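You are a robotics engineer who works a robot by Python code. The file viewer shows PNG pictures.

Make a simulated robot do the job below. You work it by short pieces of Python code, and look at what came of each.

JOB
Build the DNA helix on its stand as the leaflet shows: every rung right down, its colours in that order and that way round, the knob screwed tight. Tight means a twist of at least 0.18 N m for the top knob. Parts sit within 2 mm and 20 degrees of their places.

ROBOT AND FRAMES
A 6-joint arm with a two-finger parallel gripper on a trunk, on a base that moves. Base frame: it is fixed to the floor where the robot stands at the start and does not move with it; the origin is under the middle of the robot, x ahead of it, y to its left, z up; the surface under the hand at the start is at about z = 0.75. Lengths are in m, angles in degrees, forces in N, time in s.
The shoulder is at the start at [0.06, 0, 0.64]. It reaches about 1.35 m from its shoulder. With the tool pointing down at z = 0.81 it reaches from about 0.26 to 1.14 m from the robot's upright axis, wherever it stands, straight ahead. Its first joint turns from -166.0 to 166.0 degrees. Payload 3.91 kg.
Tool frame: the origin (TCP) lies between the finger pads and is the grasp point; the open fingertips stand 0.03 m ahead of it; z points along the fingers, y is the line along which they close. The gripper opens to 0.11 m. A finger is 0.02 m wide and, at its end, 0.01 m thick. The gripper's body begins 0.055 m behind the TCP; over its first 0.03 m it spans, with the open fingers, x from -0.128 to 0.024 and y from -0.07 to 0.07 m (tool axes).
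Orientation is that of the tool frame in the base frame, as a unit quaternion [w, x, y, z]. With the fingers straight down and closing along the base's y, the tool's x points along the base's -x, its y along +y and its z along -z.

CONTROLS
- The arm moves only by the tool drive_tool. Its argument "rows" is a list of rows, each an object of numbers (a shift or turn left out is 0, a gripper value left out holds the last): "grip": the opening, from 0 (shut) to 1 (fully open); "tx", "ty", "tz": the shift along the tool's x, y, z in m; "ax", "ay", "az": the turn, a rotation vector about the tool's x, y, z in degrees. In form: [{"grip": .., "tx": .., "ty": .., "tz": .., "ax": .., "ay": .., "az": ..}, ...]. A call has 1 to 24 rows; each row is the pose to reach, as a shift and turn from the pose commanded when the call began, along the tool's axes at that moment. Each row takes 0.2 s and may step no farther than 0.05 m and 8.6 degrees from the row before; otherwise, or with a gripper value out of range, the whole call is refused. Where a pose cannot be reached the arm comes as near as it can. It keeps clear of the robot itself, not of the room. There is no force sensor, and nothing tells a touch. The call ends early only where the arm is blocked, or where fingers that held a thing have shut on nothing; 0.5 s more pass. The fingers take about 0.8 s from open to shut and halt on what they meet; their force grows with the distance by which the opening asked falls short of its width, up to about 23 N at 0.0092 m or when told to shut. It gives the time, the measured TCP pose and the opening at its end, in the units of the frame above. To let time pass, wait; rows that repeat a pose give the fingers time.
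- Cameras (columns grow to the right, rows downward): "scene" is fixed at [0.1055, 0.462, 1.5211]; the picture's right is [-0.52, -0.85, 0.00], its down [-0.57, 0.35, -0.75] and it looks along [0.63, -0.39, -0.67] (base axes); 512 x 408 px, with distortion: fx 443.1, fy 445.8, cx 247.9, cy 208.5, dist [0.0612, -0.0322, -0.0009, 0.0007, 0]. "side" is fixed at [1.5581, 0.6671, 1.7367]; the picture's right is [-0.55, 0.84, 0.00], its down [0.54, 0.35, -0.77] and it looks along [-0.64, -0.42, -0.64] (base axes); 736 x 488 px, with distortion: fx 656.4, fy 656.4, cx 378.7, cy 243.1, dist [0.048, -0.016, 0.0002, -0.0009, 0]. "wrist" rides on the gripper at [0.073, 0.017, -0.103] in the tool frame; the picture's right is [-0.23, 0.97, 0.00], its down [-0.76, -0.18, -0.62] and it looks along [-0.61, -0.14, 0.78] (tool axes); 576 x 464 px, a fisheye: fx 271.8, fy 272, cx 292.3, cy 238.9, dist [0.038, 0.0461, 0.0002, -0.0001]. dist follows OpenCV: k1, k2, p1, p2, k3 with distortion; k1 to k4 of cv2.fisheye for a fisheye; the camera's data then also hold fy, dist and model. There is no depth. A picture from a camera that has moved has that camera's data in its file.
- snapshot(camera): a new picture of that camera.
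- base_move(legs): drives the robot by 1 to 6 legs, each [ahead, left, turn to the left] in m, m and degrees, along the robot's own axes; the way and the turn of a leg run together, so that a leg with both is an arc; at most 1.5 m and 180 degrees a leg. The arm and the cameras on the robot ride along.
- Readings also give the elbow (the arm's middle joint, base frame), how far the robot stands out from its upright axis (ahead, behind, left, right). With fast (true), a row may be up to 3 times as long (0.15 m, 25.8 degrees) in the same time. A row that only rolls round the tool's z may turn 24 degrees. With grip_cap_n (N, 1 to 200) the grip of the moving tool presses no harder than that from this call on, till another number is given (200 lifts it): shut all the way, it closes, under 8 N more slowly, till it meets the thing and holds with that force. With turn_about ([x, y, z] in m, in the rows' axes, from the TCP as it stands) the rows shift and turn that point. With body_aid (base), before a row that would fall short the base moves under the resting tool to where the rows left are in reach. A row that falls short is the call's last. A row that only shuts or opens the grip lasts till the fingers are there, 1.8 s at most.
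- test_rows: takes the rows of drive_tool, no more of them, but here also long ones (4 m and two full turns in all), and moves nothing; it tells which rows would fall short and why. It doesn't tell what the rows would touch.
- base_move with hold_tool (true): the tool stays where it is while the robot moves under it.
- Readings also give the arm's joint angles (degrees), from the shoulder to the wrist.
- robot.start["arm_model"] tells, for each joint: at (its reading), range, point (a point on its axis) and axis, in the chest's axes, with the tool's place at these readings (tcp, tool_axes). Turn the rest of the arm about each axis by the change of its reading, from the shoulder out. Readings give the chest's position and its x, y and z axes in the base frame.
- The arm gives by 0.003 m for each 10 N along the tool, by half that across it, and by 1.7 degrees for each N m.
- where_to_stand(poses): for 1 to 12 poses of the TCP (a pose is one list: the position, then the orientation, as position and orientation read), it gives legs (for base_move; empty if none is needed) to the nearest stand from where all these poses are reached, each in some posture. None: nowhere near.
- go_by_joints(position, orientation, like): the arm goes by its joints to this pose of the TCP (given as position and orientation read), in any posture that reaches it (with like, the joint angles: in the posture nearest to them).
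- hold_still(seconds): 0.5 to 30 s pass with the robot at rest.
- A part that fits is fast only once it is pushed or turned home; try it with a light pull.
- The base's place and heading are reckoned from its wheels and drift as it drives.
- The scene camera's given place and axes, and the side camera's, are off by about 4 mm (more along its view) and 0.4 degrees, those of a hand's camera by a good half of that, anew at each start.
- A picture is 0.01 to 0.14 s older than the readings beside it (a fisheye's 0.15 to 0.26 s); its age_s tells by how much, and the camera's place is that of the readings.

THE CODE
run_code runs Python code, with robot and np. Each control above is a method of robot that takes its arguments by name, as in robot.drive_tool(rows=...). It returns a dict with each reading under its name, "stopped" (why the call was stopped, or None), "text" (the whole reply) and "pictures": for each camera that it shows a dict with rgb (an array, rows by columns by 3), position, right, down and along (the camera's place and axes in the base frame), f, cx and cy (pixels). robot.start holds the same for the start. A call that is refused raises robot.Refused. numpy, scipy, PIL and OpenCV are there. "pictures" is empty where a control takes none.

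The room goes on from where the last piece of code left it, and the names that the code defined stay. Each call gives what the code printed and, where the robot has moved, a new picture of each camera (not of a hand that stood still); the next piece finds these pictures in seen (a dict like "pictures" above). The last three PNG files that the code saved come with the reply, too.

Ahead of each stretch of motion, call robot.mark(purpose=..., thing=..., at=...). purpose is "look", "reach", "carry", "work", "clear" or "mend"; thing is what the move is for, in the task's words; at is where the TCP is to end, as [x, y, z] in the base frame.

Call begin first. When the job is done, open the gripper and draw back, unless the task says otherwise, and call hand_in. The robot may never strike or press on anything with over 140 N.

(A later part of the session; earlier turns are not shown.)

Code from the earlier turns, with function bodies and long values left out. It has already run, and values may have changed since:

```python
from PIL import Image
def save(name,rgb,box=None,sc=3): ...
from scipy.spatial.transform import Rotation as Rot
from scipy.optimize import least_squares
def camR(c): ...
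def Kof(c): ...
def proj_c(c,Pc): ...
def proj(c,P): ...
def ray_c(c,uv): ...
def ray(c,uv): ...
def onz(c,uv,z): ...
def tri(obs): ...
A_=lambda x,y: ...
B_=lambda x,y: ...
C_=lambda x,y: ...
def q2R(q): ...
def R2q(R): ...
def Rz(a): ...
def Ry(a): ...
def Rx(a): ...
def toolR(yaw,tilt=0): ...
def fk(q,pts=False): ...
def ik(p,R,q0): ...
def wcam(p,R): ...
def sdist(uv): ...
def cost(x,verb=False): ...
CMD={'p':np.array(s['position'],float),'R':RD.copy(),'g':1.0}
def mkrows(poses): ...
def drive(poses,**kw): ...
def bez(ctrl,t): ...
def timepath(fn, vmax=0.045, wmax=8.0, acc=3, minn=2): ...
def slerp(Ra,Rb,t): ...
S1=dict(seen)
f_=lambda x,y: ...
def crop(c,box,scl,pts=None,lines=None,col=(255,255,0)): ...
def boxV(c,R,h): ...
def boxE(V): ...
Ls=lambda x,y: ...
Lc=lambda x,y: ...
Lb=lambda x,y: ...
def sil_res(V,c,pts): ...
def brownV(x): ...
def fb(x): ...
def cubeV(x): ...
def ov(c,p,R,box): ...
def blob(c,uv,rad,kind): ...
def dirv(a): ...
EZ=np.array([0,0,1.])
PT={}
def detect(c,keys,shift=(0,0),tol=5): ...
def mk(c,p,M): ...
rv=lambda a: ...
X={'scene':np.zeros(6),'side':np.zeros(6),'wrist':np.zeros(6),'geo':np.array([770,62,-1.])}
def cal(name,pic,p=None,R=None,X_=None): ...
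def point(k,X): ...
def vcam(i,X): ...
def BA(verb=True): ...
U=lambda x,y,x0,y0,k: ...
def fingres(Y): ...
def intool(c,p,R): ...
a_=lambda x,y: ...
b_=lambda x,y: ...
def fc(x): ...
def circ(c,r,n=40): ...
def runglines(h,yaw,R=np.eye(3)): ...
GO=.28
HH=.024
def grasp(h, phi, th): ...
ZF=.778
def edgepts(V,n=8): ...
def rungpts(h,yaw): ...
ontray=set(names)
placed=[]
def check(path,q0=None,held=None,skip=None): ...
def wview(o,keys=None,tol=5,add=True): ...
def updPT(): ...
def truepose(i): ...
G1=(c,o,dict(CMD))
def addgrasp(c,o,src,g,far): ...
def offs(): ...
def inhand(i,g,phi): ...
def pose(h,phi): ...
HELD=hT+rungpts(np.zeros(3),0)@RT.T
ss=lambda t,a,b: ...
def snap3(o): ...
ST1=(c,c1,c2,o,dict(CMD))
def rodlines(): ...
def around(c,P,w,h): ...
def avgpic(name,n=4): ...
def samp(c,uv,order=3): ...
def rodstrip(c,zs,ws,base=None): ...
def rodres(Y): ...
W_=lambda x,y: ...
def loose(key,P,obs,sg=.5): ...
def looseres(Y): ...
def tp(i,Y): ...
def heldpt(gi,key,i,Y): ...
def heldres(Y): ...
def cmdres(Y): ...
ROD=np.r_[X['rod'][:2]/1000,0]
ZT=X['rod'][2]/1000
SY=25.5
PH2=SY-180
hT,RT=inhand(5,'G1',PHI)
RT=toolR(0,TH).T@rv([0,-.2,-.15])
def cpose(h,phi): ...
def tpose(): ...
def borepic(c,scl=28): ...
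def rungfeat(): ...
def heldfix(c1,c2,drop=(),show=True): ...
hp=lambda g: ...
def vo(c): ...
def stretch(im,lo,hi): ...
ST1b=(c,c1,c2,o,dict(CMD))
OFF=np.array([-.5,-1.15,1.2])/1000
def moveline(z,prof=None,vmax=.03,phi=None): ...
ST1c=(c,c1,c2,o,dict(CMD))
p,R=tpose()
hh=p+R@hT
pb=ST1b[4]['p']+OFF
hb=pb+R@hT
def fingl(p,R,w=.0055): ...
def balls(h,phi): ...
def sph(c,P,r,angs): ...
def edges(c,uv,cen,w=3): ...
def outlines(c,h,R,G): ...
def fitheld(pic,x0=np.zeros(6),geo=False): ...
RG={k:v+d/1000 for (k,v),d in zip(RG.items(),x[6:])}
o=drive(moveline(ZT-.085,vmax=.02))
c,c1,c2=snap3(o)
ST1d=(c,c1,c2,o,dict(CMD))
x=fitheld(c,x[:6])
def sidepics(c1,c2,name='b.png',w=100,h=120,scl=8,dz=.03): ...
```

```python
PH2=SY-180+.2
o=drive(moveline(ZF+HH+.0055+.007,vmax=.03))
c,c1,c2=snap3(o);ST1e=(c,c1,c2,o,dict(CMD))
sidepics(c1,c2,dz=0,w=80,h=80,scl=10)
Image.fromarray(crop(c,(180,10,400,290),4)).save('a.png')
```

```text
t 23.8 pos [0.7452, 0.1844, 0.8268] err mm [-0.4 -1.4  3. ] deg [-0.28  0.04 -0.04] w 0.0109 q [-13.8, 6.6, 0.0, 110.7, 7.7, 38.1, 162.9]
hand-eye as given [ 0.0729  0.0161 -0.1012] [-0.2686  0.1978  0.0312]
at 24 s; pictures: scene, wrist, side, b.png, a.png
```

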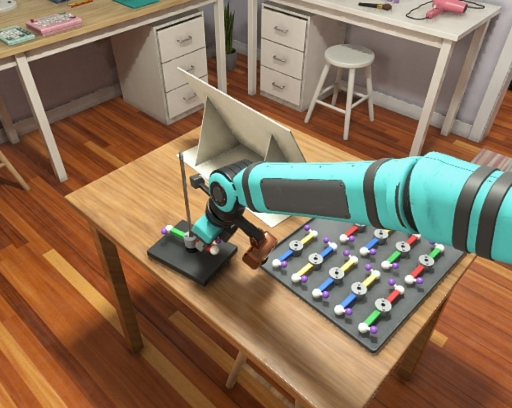

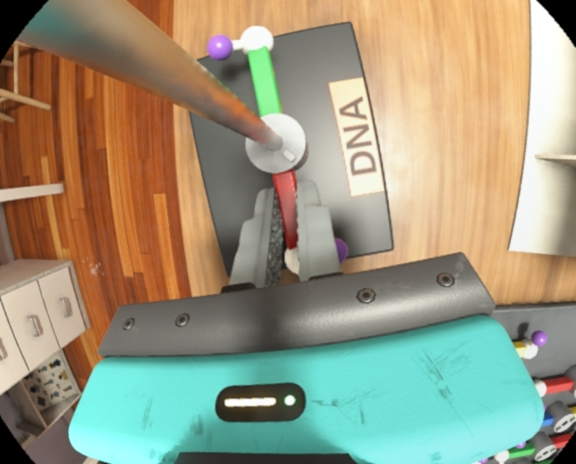

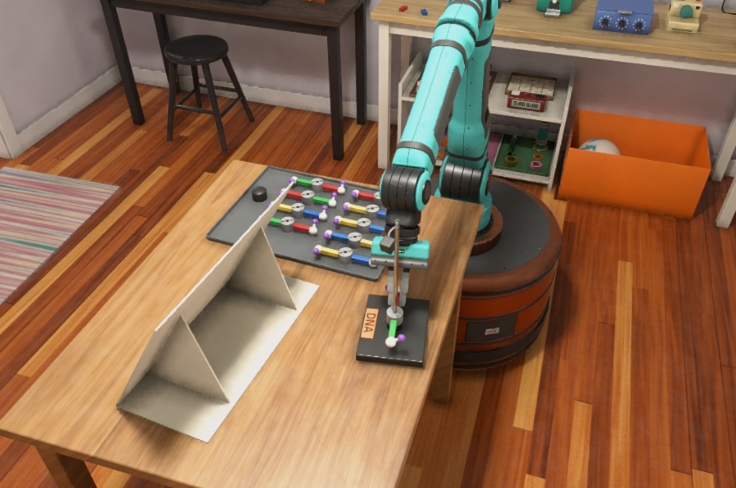

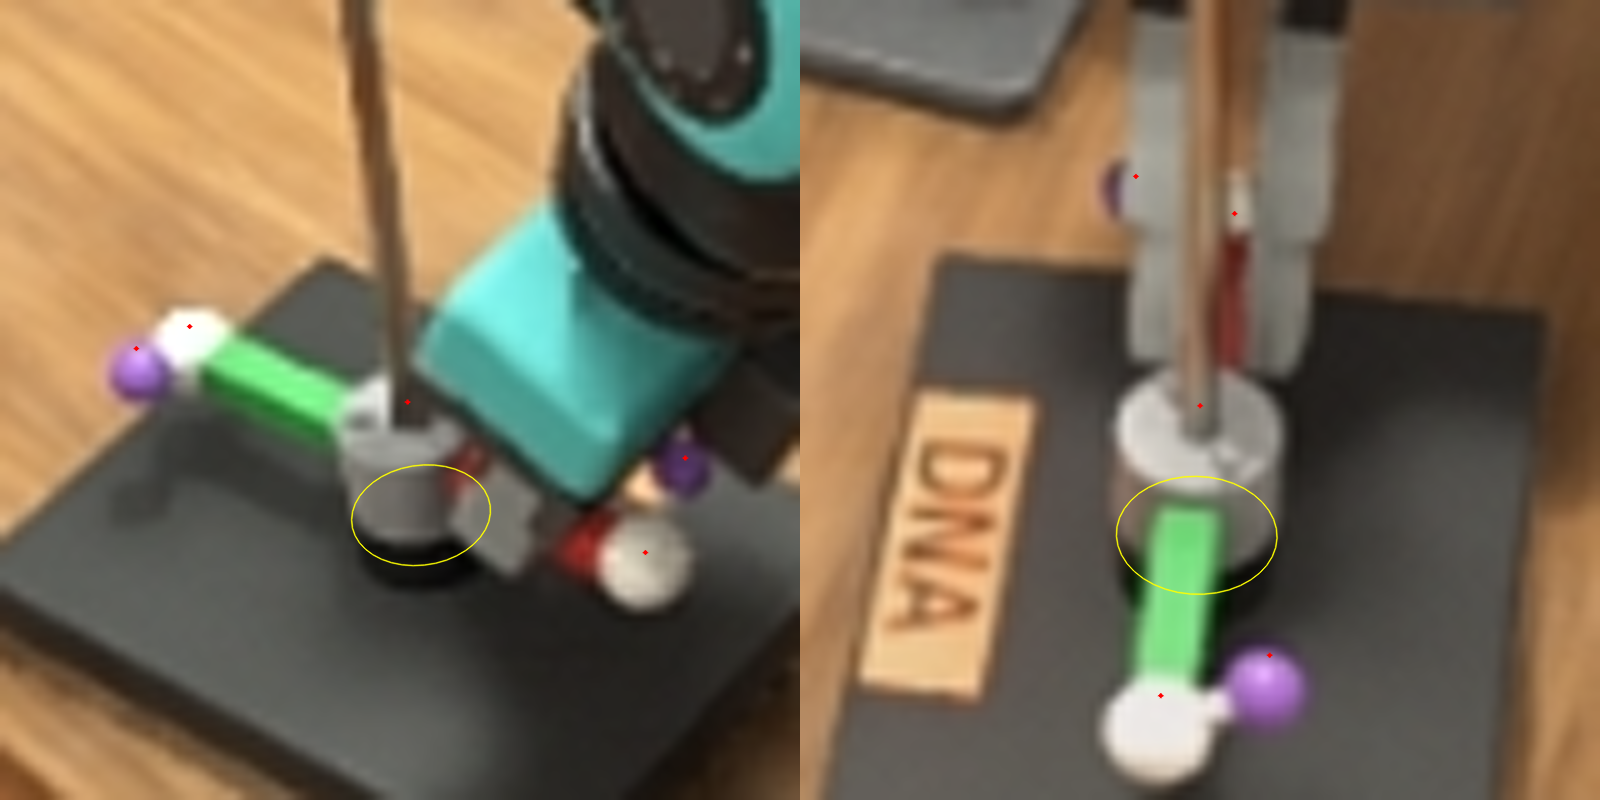

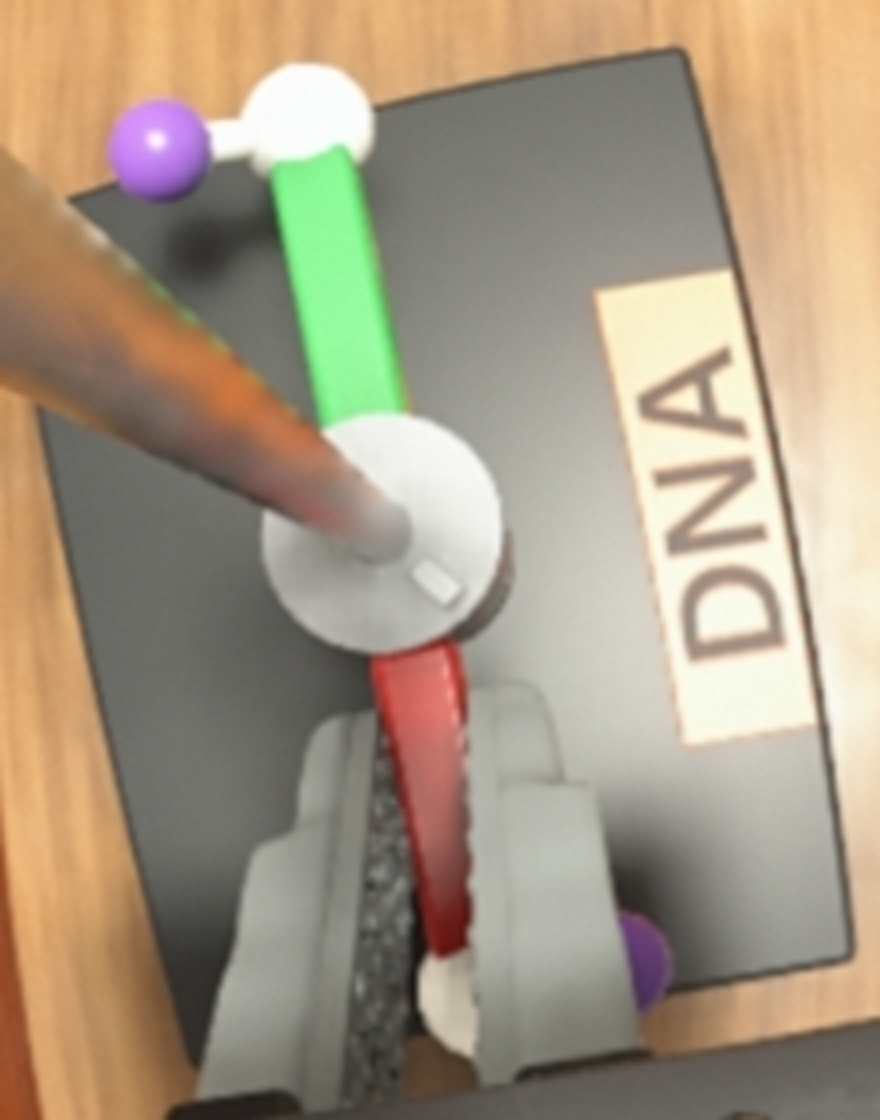

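```python
for k in (cal('scene',S1['scene']),cal('side',S1['side'])):
    d=k['position']-ROD;d[2]=0;az=np.degrees(np.arctan2(d[1],d[0]));zz=np.arange(.76,.785,.0001)
    P=np.array([[ROD+.016*dirv(az+a)+z*EZ for a in np.arange(-35,36,5)] for z in zz])
    I=samp(k,proj(k,P.reshape(-1,3))).reshape(len(zz),-1).mean(1);g=np.gradient(I);print('collar',zz[g.argmin()],zz[g.argmax()])
def outlines(c,h,R,G):
    f=rungfeat();L=[]
    P=h+R@f['p1'];L.append((sph(c,P,G['rp'],np.arange(30,320,10)),P))
    P=h+R@np.array([-G['wr'],0,G['wz']]);L.append((sph(c,P,G['rw'],np.arange(200,380,8)),P))
    L.append((h+np.array([G['rh']*dirv(a) for a in np.arange(-96,192,5)])@R.T,h))
    P=h+R@f['p0'];L.append((sph(c,P,G['rp'],np.arange(-60,50,10)),P))
    return L
x=fitheld(ST1d[0],x[:6]);x=fitheld(c,x[:6])
p,R=tpose();cw=cal('wrist',c,p,R)
for a,b in [((353.5,30),(392,240)),((280,35),(345,22.5)),((192,125),(221,255))]:
    A,B=onz(cw,a,.766),onz(cw,b,.766);uv=proj(cw,np.linspace(A,B,30));n=np.cross(B-A,EZ);n/=np.linalg.norm(n)
    e,_=edges(cw,uv,proj(cw,np.linspace(A,B,30)+.01*n),3);P=onz(cw,e,.766);d=np.linalg.svd(P-P.mean(0))[2][0];print('edge',np.degrees(np.arctan2(d[1],d[0]))%90)
Rr=R@RT@rv(x[3:6]);print('rung yaw',np.degrees(np.arctan2(Rr[1,0],Rr[0,0]))+180,'hub',p+R@(hT+RT@x[:3]/1000))
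```

```text
collar 0.769199999999999 0.7797999999999978
collar 0.7680999999999991 0.7792999999999979
in hand: shift mm (out,side,up) [-0.41 -0.04 -5.53] turn (roll,pitch + = far end up,yaw) [ 0.15 -2.39 -0.36] med 0.12 
in hand: shift mm (out,side,up) [-0.41  0.09 -5.15] turn (roll,pitch + = far end up,yaw) [-0.57 -2.64 -0.25] med 0.16 
edge 25.64711801794013
edge 25.281116232994066
edge 25.473015860218737
rung yaw 25.459197593734444 hub [0.7854 0.2041 0.8093]
at 24 s; pictures: none, as the robot has not moved
```

```python
ZF=.780
robot.mark(purpose='work',thing='rung 1 (green-red)',at=(CMD['p']-.008*EZ).tolist())
o=drive([(CMD['p']-d*EZ,CMD['R'],None) for d in(.003,.006,.008)])
c,c1,c2=snap3(o);ST1f=(c,c1,c2,o,dict(CMD))
x=fitheld(c,x[:6]);p,R=tpose();print('hub',p+R@(hT+RT@x[:3]/1000))
def seatcheck(c1,c2,n,phi,name='b.png'):
    h=ROD+(ZF+n*HH)*EZ;B=balls(h,phi);pts=[[],[]]
    for j in (1,2):
        ob=[]
        for i,k in enumerate((c1,c2)):
            rad=.007/np.linalg.norm(B[j]-k['position'])*k['f'];u0=proj(k,B[j])[0];b=blob(k,u0,rad,'p')
            if b is not None and np.linalg.norm(b[0]-u0)<4:
                ob.append((k,b[0]));print('  ball',j-1,'cam',i,(b[0]-u0).round(2),'size',round(b[1]/rad,2),'px per mm up',(proj(k,B[j]+.001*EZ)[0]-u0).round(2))
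        if len(ob)==2:print('ball',j-1,'off mm',((tri(ob)[0]-B[j])*1000).round(1))
    Image.fromarray(np.hstack([crop(k,around(k,h-.02*EZ,90,80),9,pts=proj(k,B[1:])) for k in(c1,c2)])).save(name)
seatcheck(c1,c2,1,SY-180)
```

```text
t 24.5 pos [0.7462, 0.1861, 0.8221] err mm [0.6 0.3 6.3] deg [ 0.1  -0.59 -0.  ] w 0.0109 q [-13.7, 6.6, 0.0, 111.3, 8.3, 36.9, 162.3]
hand-eye as given [ 0.0719  0.0176 -0.1029] [-0.2384  0.0709  0.0067]
in hand: shift mm (out,side,up) [-0.41  0.12 -4.92] turn (roll,pitch + = far end up,yaw) [-0.43 -2.59 -0.24] med 0.14 
hub [0.7854 0.2041 0.8016]
  ball 0 cam 0 [ 0.04 -1.16] size 0.91 px per mm up [-0.02 -0.31]
  ball 1 cam 0 [0.19 0.65] size 1.01 px per mm up [-0.05 -0.31]
  ball 1 cam 1 [-0.01  0.62] size 1.21 px per mm up [ 0.01 -0.36]
ball 1 off mm [-0.2 -0.1 -2. ]
at 25 s; pictures: scene, wrist, side, b.png
```

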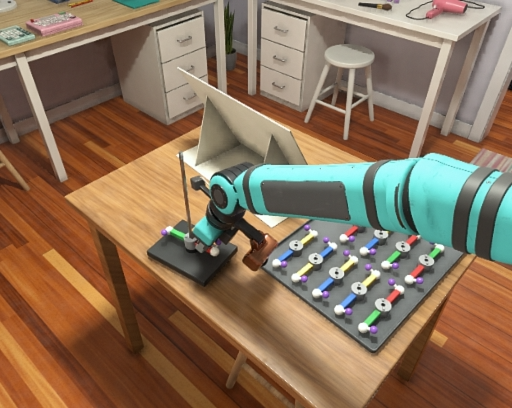

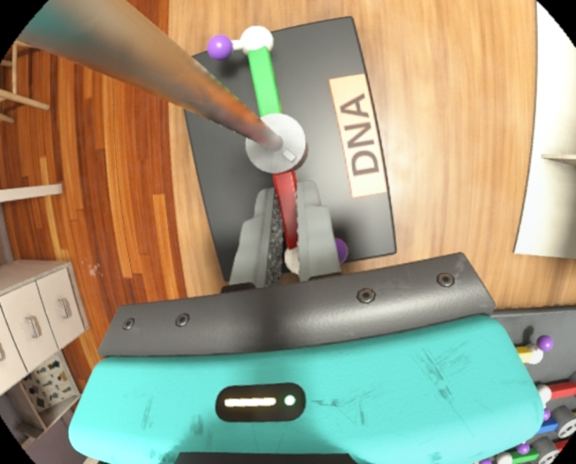

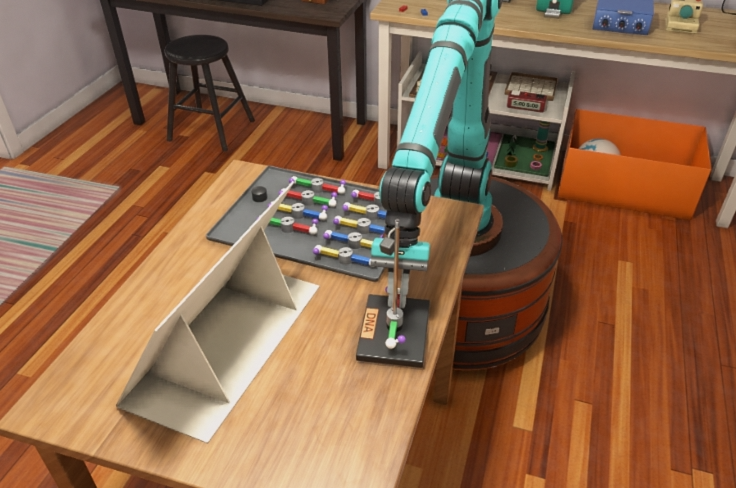

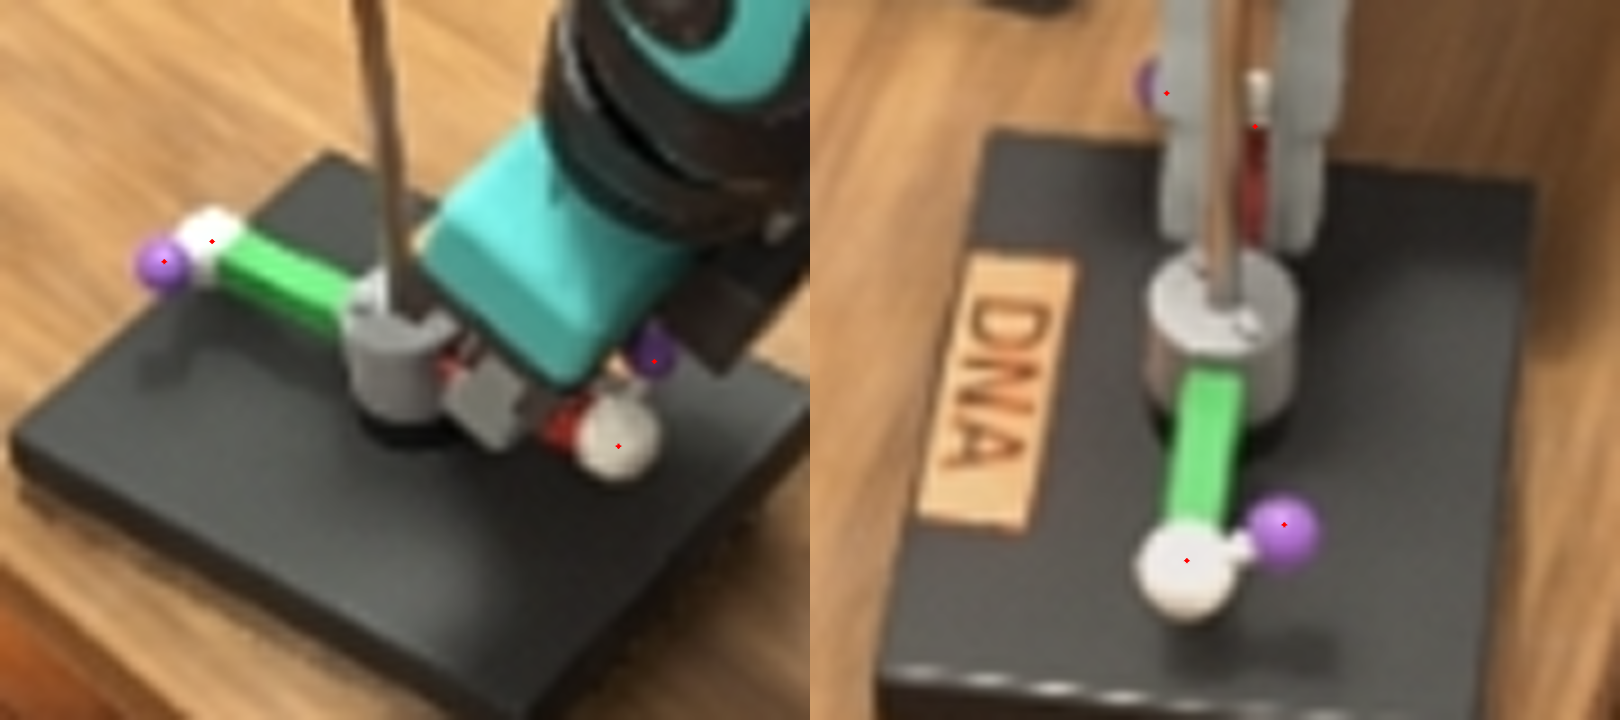

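```python
placed.append((ROD+(ZF+HH)*EZ,SY))
for n,phi,ths in [(2,SY+36,(22,23,24)),(6,SY,(12,15,18)),(7,SY+36,(18,)),(10,SY-36,(12,15,18))]:
    for th in ths:
        AG=.036 if n==2 else .034
        pth=[(*grasp(ROD+z*EZ,phi,th),None) for z in np.linspace(ZT+HH+.008,ZF+HH*n,8)]
        print(n,th,end=' ');check(pth,[-15,15,0,80,0,70,-phi*.9])
AG=.036;ZG=.0243;TH=22.5;PHI=103.2
pg,Rg=grasp(point('L3h',X),PHI,TH);OFFT=np.array([.5,0,2.])/1000;pp=pg-OFFT+.03*EZ
pa,Ra=CMD['p'].copy(),CMD['R'].copy()
def ori(Ra,ya,ta,Rb,yb,tb,t):
    Ea=Ra@toolR(ya,ta).T;Eb=Rb@toolR(yb,tb).T
    return slerp(Ea,Eb,t)@toolR(ya+(yb-ya)*t,ta+(tb-ta)*t)
fn=lambda t:(bez([pa,pa-.10*Ra[:,2],(.56,.13,.99),pp+.12*EZ,pp],t),ori(Ra,PH2,25,Rg,PHI,TH,ss(t,.13,.95)),None)
for tb in (.36,.38,.4):
    pA=timepath(lambda t:fn(t*tb),wmax=8.5,acc=2);pB=timepath(lambda t:fn(tb+t*(1-tb)),wmax=8.5,acc=2);print(tb,len(pA),len(pB),pA[-1][0])
check(pA+pB)
```

```text
2 22 n 8 close: {('hand', 'rod'): (0.012, 7), ('arm', 'rod'): (0.031, 7), ('tip', 'rod'): (0.026, 7), ('tip', 'helix'): (0.014, 7)} qmin [-22.  25.   0.  56. -15.  90. -44.] qmax [-22.  27.   0.  81. -14. 114. -38.] dq 5.0
2 23 n 8 close: {('hand', 'rod'): (0.013, 7), ('arm', 'rod'): (0.033, 7), ('tip', 'rod'): (0.026, 7), ('tip', 'helix'): (0.014, 7)} qmin [-22.  26.   0.  55. -16.  91. -44.] qmax [-22.  27.   0.  80. -14. 115. -38.] dq 5.0
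2 24 n 8 close: {('hand', 'rod'): (0.014, 6), ('arm', 'rod'): (0.035, 7), ('tip', 'rod'): (0.026, 1), ('tip', 'helix'): (0.014, 7)} qmin [-22.  26.   0.  55. -17.  92. -44.] qmax [-22.  27.   0.  80. -15. 116. -37.] dq 5.0
6 12 n 8 close: {('hand', 'rod'): (0.024, 7), ('tip', 'rod'): (0.023, 1)} qmin [-17.  24.   0.  56.  -2.  95.  -9.] qmax [-17.  26.   0.  73.  -2. 110.  -9.] dq 3.0
6 15 n 8 close: {('hand', 'rod'): (0.025, 7), ('tip', 'rod'): (0.023, 2)} qmin [-17.  25.   0.  54.  -2.  98.  -9.] qmax [-17.  27.   0.  71.  -2. 114.  -9.] dq 3.0
6 18 n 8 close: {('hand', 'rod'): (0.024, 7), ('tip', 'rod'): (0.024, 7)} qmin [-17.  27.   0.  52.  -3. 101. -10.] qmax [-17.  29.   0.  70.  -3. 117.  -9.] dq 3.0
7 18 n 8 close: {('hand', 'rod'): (0.036, 6), ('tip', 'rod'): (0.024, 7)} qmin [-21.  24.   0.  57. -12.  98. -44.] qmax [-21.  25.   0.  72. -12. 111. -41.] dq 2.0
10 12 n 8 close: {('tip', 'rod'): (0.023, 3)} qmin [-13.  24.   0.  57.   5. 104.  24.] qmax [-13.  25.   0.  63.   5. 109.  25.] dq 1.0
10 15 n 8 close: {('tip', 'rod'): (0.023, 4)} qmin [-13.  25.   0.  55.   6. 107.  24.] qmax [-13.  26.   0.  62.   6. 112.  25.] dq 1.0
10 18 n 8 close: {('tip', 'rod'): (0.024, 7)} qmin [-13.  26.   0.  53.   7. 110.  25.] qmax [-13.  28.   0.  60.   8. 115.  25.] dq 1.0
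0.36 9 27 [0.6513 0.1395 0.9198]
0.38 10 26 [0.6461 0.1357 0.9229]
0.4 11 25 [0.641  0.1317 0.9257]
n 36 close: {('hand', 'rod'): (0.02, 0), ('tip', 'rod'): (0.033, 0), ('tip', 'tray'): (0.015, 35), ('tip', 'helix'): (0.007, 0)} qmin [-14.  -3.   0. 101. -26.  39. -81.] qmax [ -4.   6.   0. 121.  26.  97. 162.] dq 11.0
at 25 s; pictures: none, as the robot has not moved
```

```python
AG=.0365;TH=22
pg,Rg=grasp(point('L3h',X),PHI,TH);pp=pg-OFFT+.03*EZ
tb=.43;pA=timepath(lambda t:fn(t*tb),wmax=8.5,acc=2);pB=timepath(lambda t:fn(tb+t*(1-tb)),wmax=8.5,acc=2);print(len(pA),len(pB))
print(robot.test_rows(rows=mkrows((pA+pB)[::3]+[(*grasp(ROD+(ZT+HH+.008)*EZ,SY+36,TH),None)]))['text'])
robot.mark(purpose='clear',thing='rung 1 (green-red)',at=pA[-1][0].tolist())
o=drive([(pa+.003*EZ,Ra,.2),(pa+.003*EZ,Ra,GO)]+pA)
def snap2(): return cal('scene',robot.snapshot(camera='scene')['pictures']['scene']),cal('side',robot.snapshot(camera='side')['pictures']['side'])
c1,c2=snap2();seatcheck(c1,c2,1,SY-180)
```

```text
12 23
would fall short: row 9, 10, 11, 12, 13 (row 9: joint 6 at its end (1 is at the shoulder); short by 0.006 m and 164.0 degrees; another posture of the arm reaches the last pose; with body_aid the robot looks for a place from which the rows are in reach)
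t 27.8 pos [0.6343, 0.1251, 0.9317] err mm [ 0.5 -0.6  2.5] deg [-0.05 -0.17 -0.06] w 0.0312 q [-4.2, 0.8, 0.0, 105.7, 24.2, 78.6, 74.1]
  ball 0 cam 0 [0.48 0.18] size 1.0 px per mm up [-0.02 -0.31]
  ball 0 cam 1 [ 0.25 -0.21] size 0.92 px per mm up [ 0.01 -0.35]
ball 0 off mm [-1.1 -0.4 -0.2]
  ball 1 cam 0 [ 0.37 -0.01] size 1.0 px per mm up [-0.05 -0.31]
  ball 1 cam 1 [ 0.01 -0.54] size 1.23 px per mm up [ 0.01 -0.36]
ball 1 off mm [-0.9 -0.6  0.4]
at 28 s; pictures: scene, wrist, side, b.png
```

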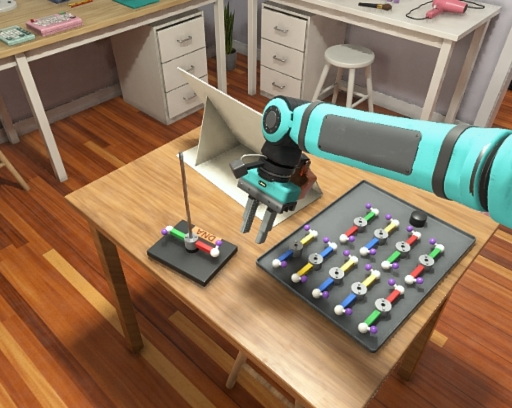

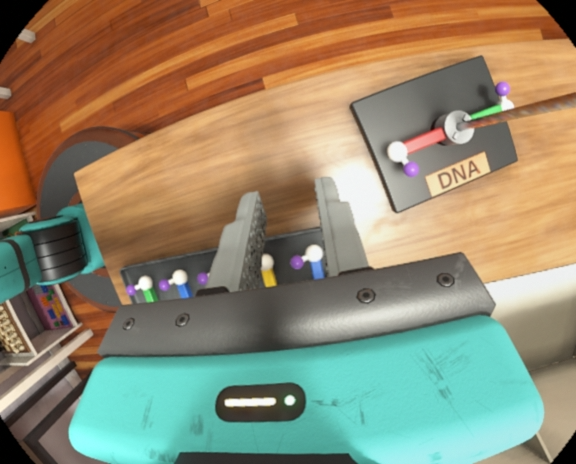

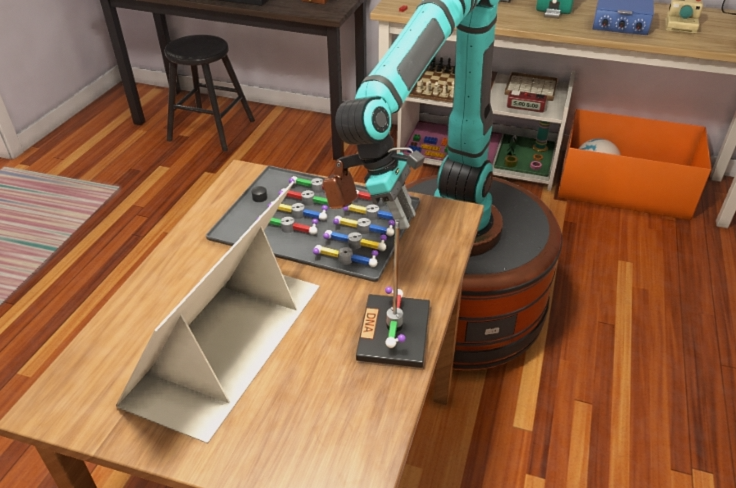

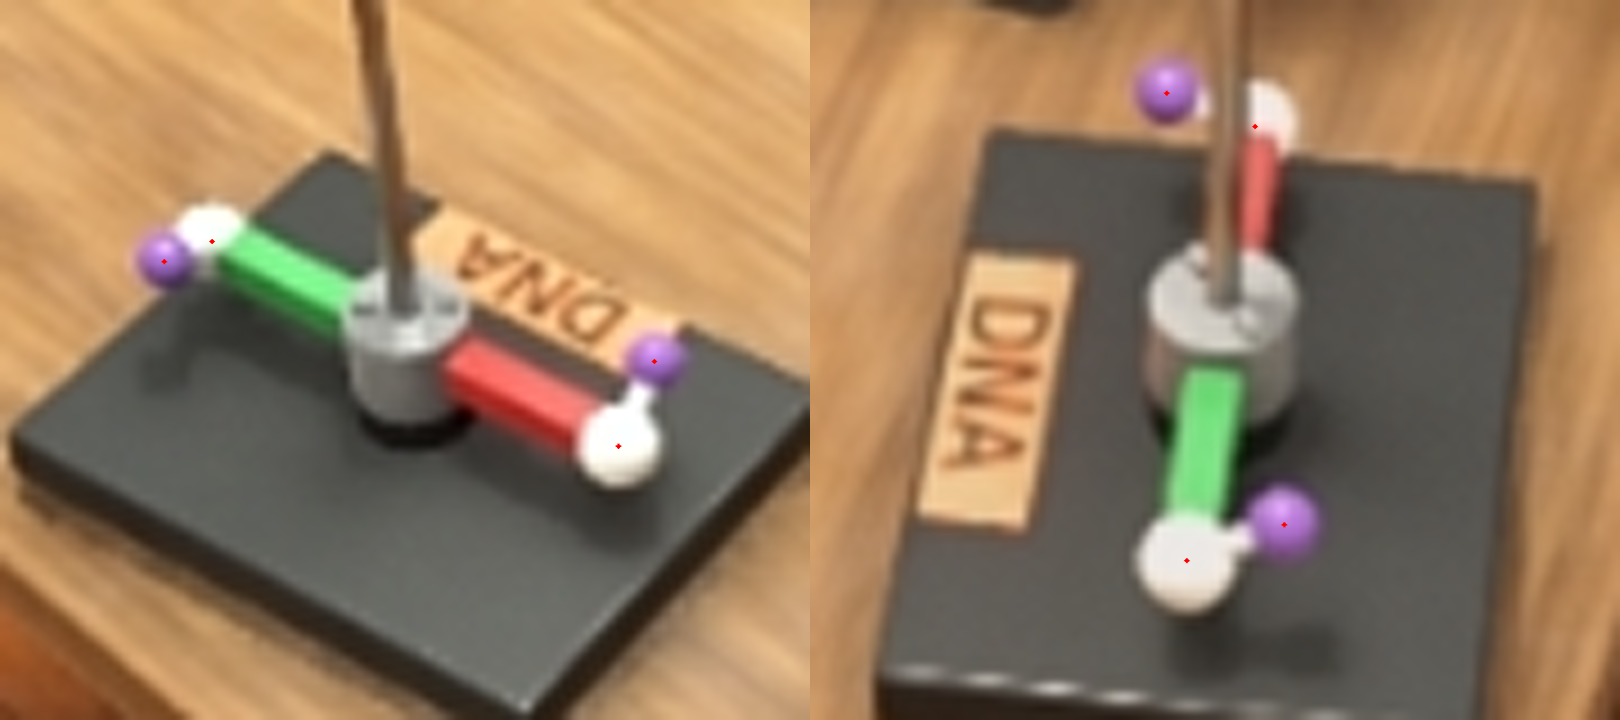

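```python
def mkrows(poses):
    rows=[];prev=np.zeros(3)
    for p,R,g in poses:
        t=CMD['R'].T@(p-CMD['p']);a=Rot.from_matrix(CMD['R'].T@R).as_rotvec(degrees=True);n=np.linalg.norm(a)
        if n>1e-6:a=min([a*(1+k*360/n) for k in(-1,0,1)],key=lambda b:np.linalg.norm(b-prev))
        prev=a;r={k:float(x) for k,x in zip(('tx','ty','tz','ax','ay','az'),np.r_[t,a])}
        if g is not None:r['grip']=float(g)
        rows.append(r)
    return rows
print(robot.test_rows(rows=mkrows(pB))['text'])
print(robot.test_rows(rows=mkrows(pB[::2]+[(*grasp(ROD+(ZT+HH+.008)*EZ,SY+36,TH),None)]))['text'])
for k in (cal('scene',S1['scene']),c1):
    d=k['position']-ROD;d[2]=0;az=np.degrees(np.arctan2(d[1],d[0]));zz=np.arange(.764,.790,.001)
    P=np.array([[ROD+.016*dirv(az+a)+z*EZ for a in np.arange(-35,16,5)] for z in zz])
    print(samp(k,proj(k,P.reshape(-1,3))).reshape(len(zz),-1).mean(1).round())
```

```text
every row is in reach
every row is in reach
[89. 89. 89. 83. 72. 55. 38. 24. 17. 15. 15. 15. 15. 18. 25. 37. 51. 65. 74. 79. 81. 80. 79. 77. 76. 75. 74.]
[72. 72. 70. 66. 57. 45. 32. 23. 18. 18. 18. 19. 20. 23. 32. 46. 62. 76. 84. 87. 89. 89. 90. 91. 92. 93. 93.]
at 28 s; pictures: scene, wrist, side
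```

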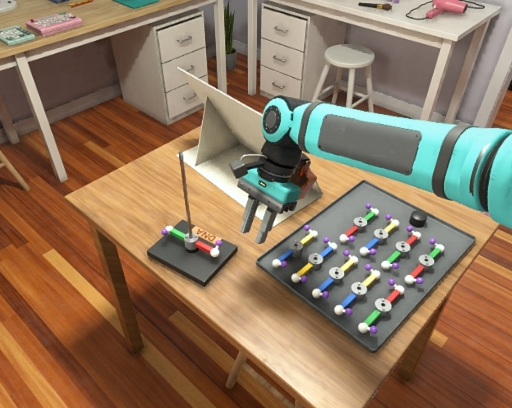

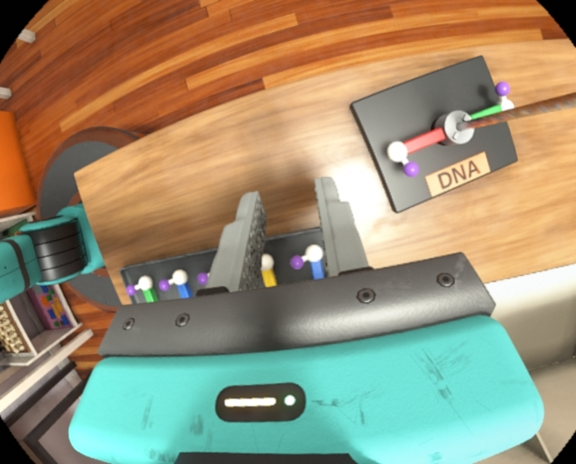

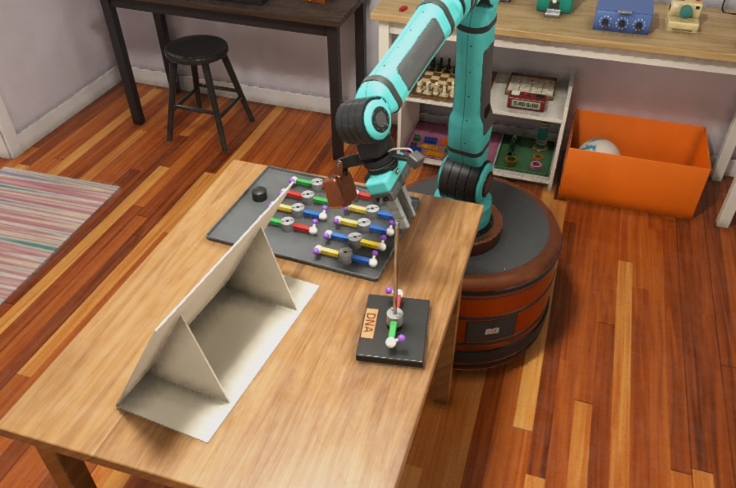

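```python
a_,b_=pB[-2],pB[-1];pB2=pB[:-1]+[(a_[0]*.25+b_[0]*.75,b_[1],None),b_]
robot.mark(purpose='reach',thing='rung 2 (yellow-blue)',at=pg.tolist())
o=drive(pB2)
def freeuv(q): return q[1]<290 and not(205<q[0]<370 and q[1]>172) and not(q[0]>=370 and q[1]>245)
def locate(exclude=()):
    pic=robot.snapshot(camera='wrist')['pictures']['wrist'];p,R=CMD['p']+OFFT,CMD['R'];d=np.zeros(6)
    for tol in (6,1.2):
        c=cal('wrist',pic,p+d[:3]/1000,rv(d[3:])@R)
        ob=detect(c,[k for k in PT if k[:2] in ontray and k[:2] not in exclude and freeuv(proj(c,PT[k])[0])],tol=tol)
        P=np.array([PT[k] for k in ob]);uv=np.array(list(ob.values()))
        r=least_squares(lambda d:np.r_[(proj(cal('wrist',pic,p+d[:3]/1000,rv(d[3:])@R),P)-uv).ravel()/.3,d/[2,2,2,.2,.2,.2]],d,loss='soft_l1');d=r.x
    print(len(ob),'features; true-cmd',(d[:3]+OFFT*1000).round(2),d[3:].round(2),'rms px',(r.fun[:-6].std()*.3).round(2))
    return cal('wrist',pic,p+d[:3]/1000,rv(d[3:])@R),p+d[:3]/1000,rv(d[3:])@R
c,pt,Rt=locate()
```

```text
t 33.0 pos [0.5929, 0.0265, 0.818] err mm [-1.1 -1.3  2.3] deg [0.06 0.19 0.09] w 0.0312 q [-11.2, -2.3, 0.0, 121.2, -24.9, 62.6, -80.2]
12 features; true-cmd [-0.39 -0.87  4.69] [-0.08  0.1  -0.05] rms px 0.29
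at 33 s; pictures: scene, wrist, side
```

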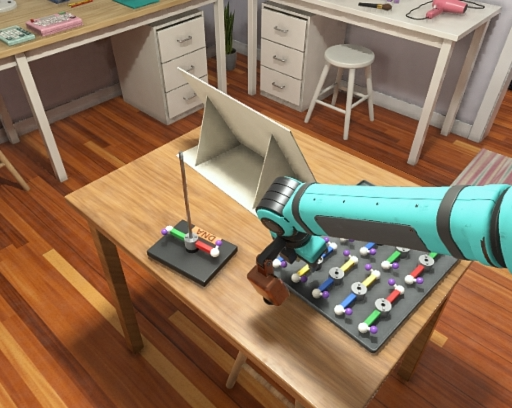

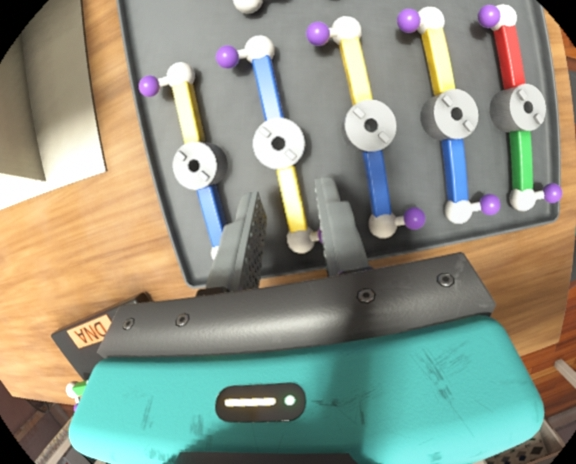

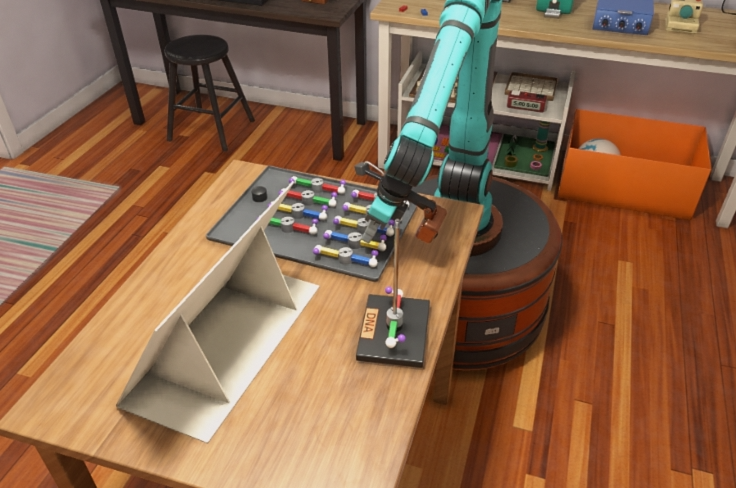

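```python
OFFT=np.array([-.3,-.9,2.3])/1000
pa,Ra=CMD['p'].copy(),CMD['R'].copy();pe=pg-OFFT
o=drive(timepath(lambda t:(bez([pa,pe+.02*EZ,pe],t),Rg,None),vmax=.025,acc=2)+[(pe,Rg,0.)])
def aftergrasp(key):
    global hT,RT,HELD
    ontray.discard(key);c,pt,Rt=locate()
    hT=Rt.T@(PT[key+'h']-pt);RT=Rt.T@Rz(PHI)
    x=fitheld(c);hT=hT+RT@np.r_[x[:2]-[.14,0],0]/1000;RT=RT@rv([0,0,x[5]])
    print('hub in tool, from nominal mm',(toolR(0,TH)@hT+grasp(np.zeros(3),0,TH)[0])*1000,Rot.from_matrix(toolR(0,TH)@RT).as_rotvec(degrees=True))
    HELD=hT+rungpts(np.zeros(3),0)@RT.T
aftergrasp('L3')
PH2=SY+36;OFF=np.array([0,-.7,1.1])/1000;ROFF=rv([.03,.08,-.05])
def carrypath(gap=.005,via=None):
    pe,Re=cpose(ROD+(ZT+HH+gap)*EZ,PH2);pa,Ra=CMD['p'].copy(),CMD['R'].copy()
    ctrl=[pa,pa+.15*EZ,np.r_[pa[:2]*.8+pe[:2]*.2,1.09] if via is None else via,pe+.065*EZ,pe+.035*EZ,pe]
    return timepath(lambda t:(bez(ctrl,t),ori(Ra,PHI,TH,Re,PH2,TH,ss(t,.06,.8)),None),acc=4)
path=carrypath();check(path,held=HELD);print(robot.test_rows(rows=mkrows(path))['text']);print(np.array([p+R@hT-ROD-(ZT+HH)*EZ for p,R,g in path[-7:]]))
```

```text
t 34.7 pos [0.5949, 0.0285, 0.7876] err mm [ 0.1 -0.2  2.2] deg [-0.02  0.23 -0.09] w 0.0108 q [-11.3, -0.8, 0.0, 123.0, -25.7, 59.7, -78.4]
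7 features; true-cmd [-0.46 -0.95  2.57] [ 0.03  0.2  -0.12] rms px 0.35
in hand: shift mm (out,side,up) [-0.43  0.01 -0.01] turn (roll,pitch + = far end up,yaw) [-0.04 -0.05  0.16] med 0.15 
hub in tool, from nominal mm [-0.5713 -0.2914 -0.2025] [-0.1844  0.0779  0.278 ]
n 15 close: {('tip', 'rod'): (0.032, 14), ('tip', 'tray'): (0.03, 0), ('held', 'rod'): (0.016, 14), ('held', 'tray'): (0.024, 0)} qmin [-22.  -3.   0.  54. -26.  60. -81.] qmax [-11.  27.   0. 122. -15. 116. -44.] dq 9.0
would fall short: row 13 (row 13: joint 5 at its end (1 is at the shoulder); short by 0.009 m and 1.0 degrees; another posture of the arm reaches the last pose; with body_aid the robot looks for a place from which the rows are in reach)
[[-0.0982 -0.1199 -0.0132]
 [-0.077  -0.0927  0.0082]
 [-0.054  -0.0632  0.0245]
 [-0.0292 -0.0318  0.0339]
 [-0.0089 -0.0085  0.0307]
 [-0.0003  0.0003  0.0145]
 [ 0.0001  0.0007  0.0039]]
at 35 s; pictures: scene, wrist, side
```

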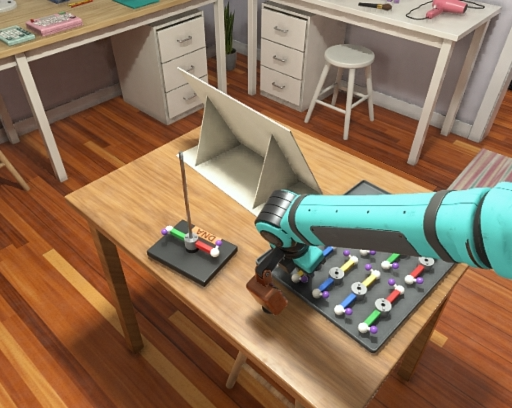

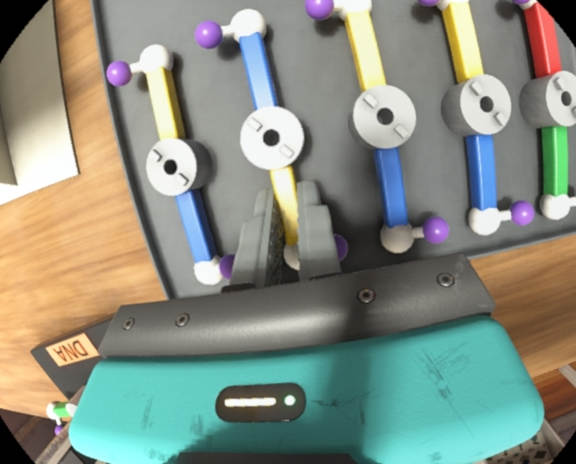

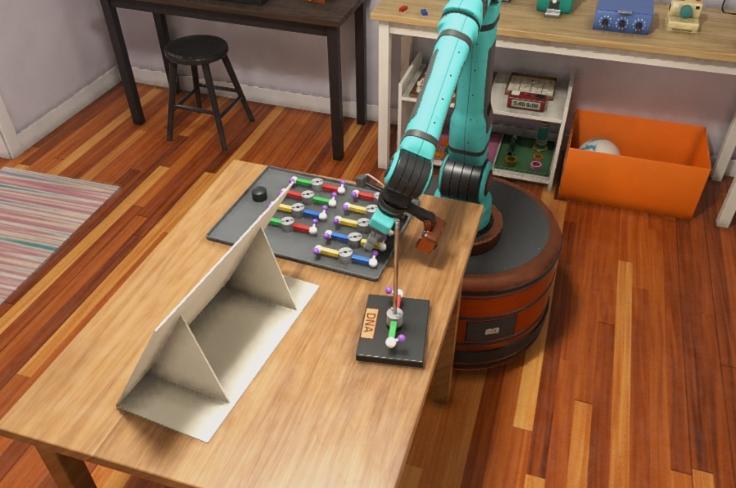

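```python
def dense(path,k=3):
    P=[(CMD['p'],CMD['R'],None)]+list(path)
    return [(a[0]+(b[0]-a[0])*t,slerp(a[1],b[1],t),None) for a,b in zip(P[:-1],P[1:]) for t in np.arange(1,k+1)/k]
def carrypath(gap=.004,via=None,up=(.035,.018),tend=1.):
    he=ROD+(ZT+HH+gap)*EZ;pe,Re=cpose(he,PH2);pa,Ra=CMD['p'].copy(),CMD['R'].copy();ha=pa+Ra@hT;he=pe+Re@hT
    ctrl=[ha,ha+.15*EZ,np.r_[ha[:2]*.8+he[:2]*.2,1.08] if via is None else via,he+up[0]*EZ,he+up[1]*EZ,he]
    def fn(t):
        R=ori(Ra,PHI,TH,Re,PH2,TH,ss(t,.1,tend));return bez(ctrl,t)-R@hT,R,None
    P=timepath(fn,acc=4);a,b=P[-2:]
    return P[:-1]+[(a[0]*.25+b[0]*.75,slerp(a[1],b[1],.75),None),b]
path=carrypath(via=(.62,.10,1.09),tend=.85);check(dense(path),held=HELD);print(robot.test_rows(rows=mkrows(path))['text']);print(np.array([p+R@hT-ROD-(ZT+HH)*EZ for p,R,g in path[-8:]]))
```

```text
n 45 close: {('tip', 'rod'): (0.028, 34), ('tip', 'tray'): (0.03, 1), ('held', 'rod'): (0.016, 44), ('held', 'tray'): (0.022, 0)} qmin [-22.  -3.   0.  55. -26.  60. -81.] qmax [-11.  27.   0. 123. -15. 115. -44.] dq 3.0
every row is in reach
[[-0.1194 -0.1124 -0.0383]
 [-0.097  -0.0862 -0.0145]
 [-0.0712 -0.0594  0.0041]
 [-0.0423 -0.0326  0.0165]
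 [-0.0185 -0.013   0.0195]
 [-0.0025 -0.001   0.0133]
 [-0.0006  0.0002  0.0055]
 [ 0.0001  0.0007  0.0029]]
at 35 s; pictures: scene, wrist, side
```

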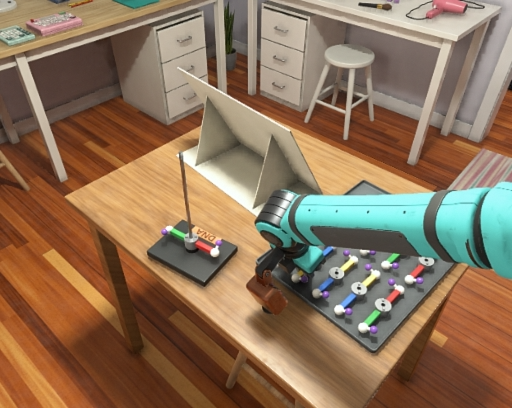

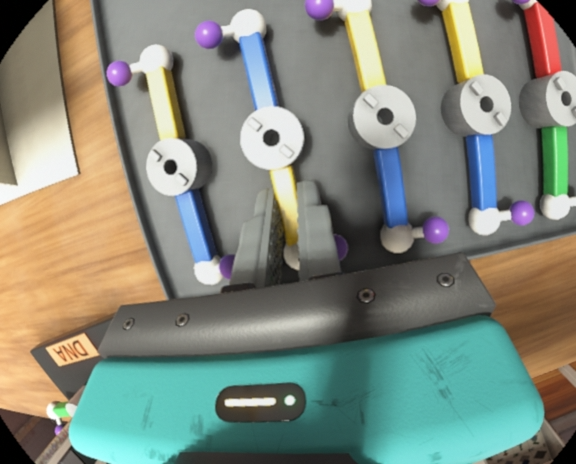

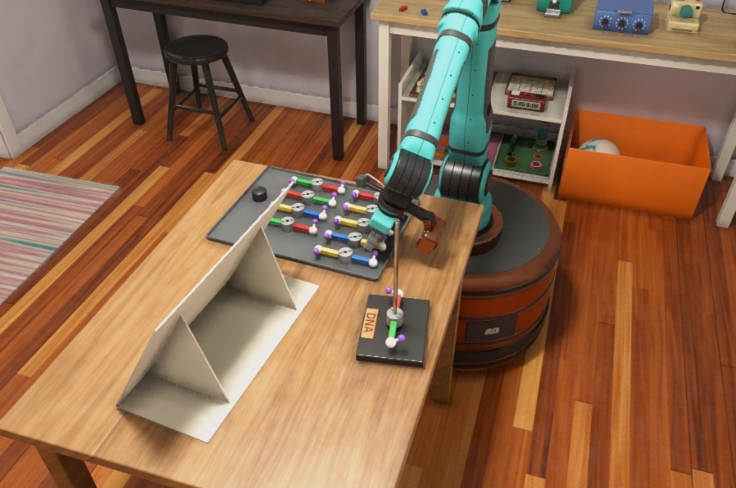

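```python
robot.mark(purpose='carry',thing='rung 2 (yellow-blue)',at=pose(ROD+(ZF+2*HH)*EZ,PH2)[0].tolist())
o=drive(path)
def snap3(o=None):
    p,R=tpose();return (cal('wrist',robot.snapshot(camera='wrist')['pictures']['wrist'],p,R),*snap2())
c,c1,c2=snap3();fitheld(c)
Image.fromarray(borepic(c,16)).save('a.png')
hm=heldfix(c1,c2)
```

```text
t 38.0 pos [0.8076, 0.2454, 1.0754] err mm [0.6 0.1 2.8] deg [ 0.16 -0.01  0.08] w 0.0108 q [-21.7, 26.0, 0.0, 56.6, -14.9, 113.7, -43.7]
in hand: shift mm (out,side,up) [0.07 0.01 0.25] turn (roll,pitch + = far end up,yaw) [ 0.87 -0.25 -0.32] med 0.14 
0 h [-0.21  0.09] 0.91
0 p0 [-0.32  0.18] 0.94
0 p1 [-1.4   0.93] 0.82
1 h x (array([-2.0941,  1.78  ]), np.float64(1.2557653841728929))
1 p0 [0.42 0.38] 0.86
1 p1 [0.29 0.25] 1.06
offset from predicted [ 0.18  0.89 -0.37] res [-0.24  0.17 -0.08  0.05  0.57 -0.41 -0.01  0.02  0.05  0.08  0.01  0.03 -0.01] hub - rod [   0.18    0.89 1062.55]
at 38 s; pictures: scene, wrist, side, a.png, c.png
```

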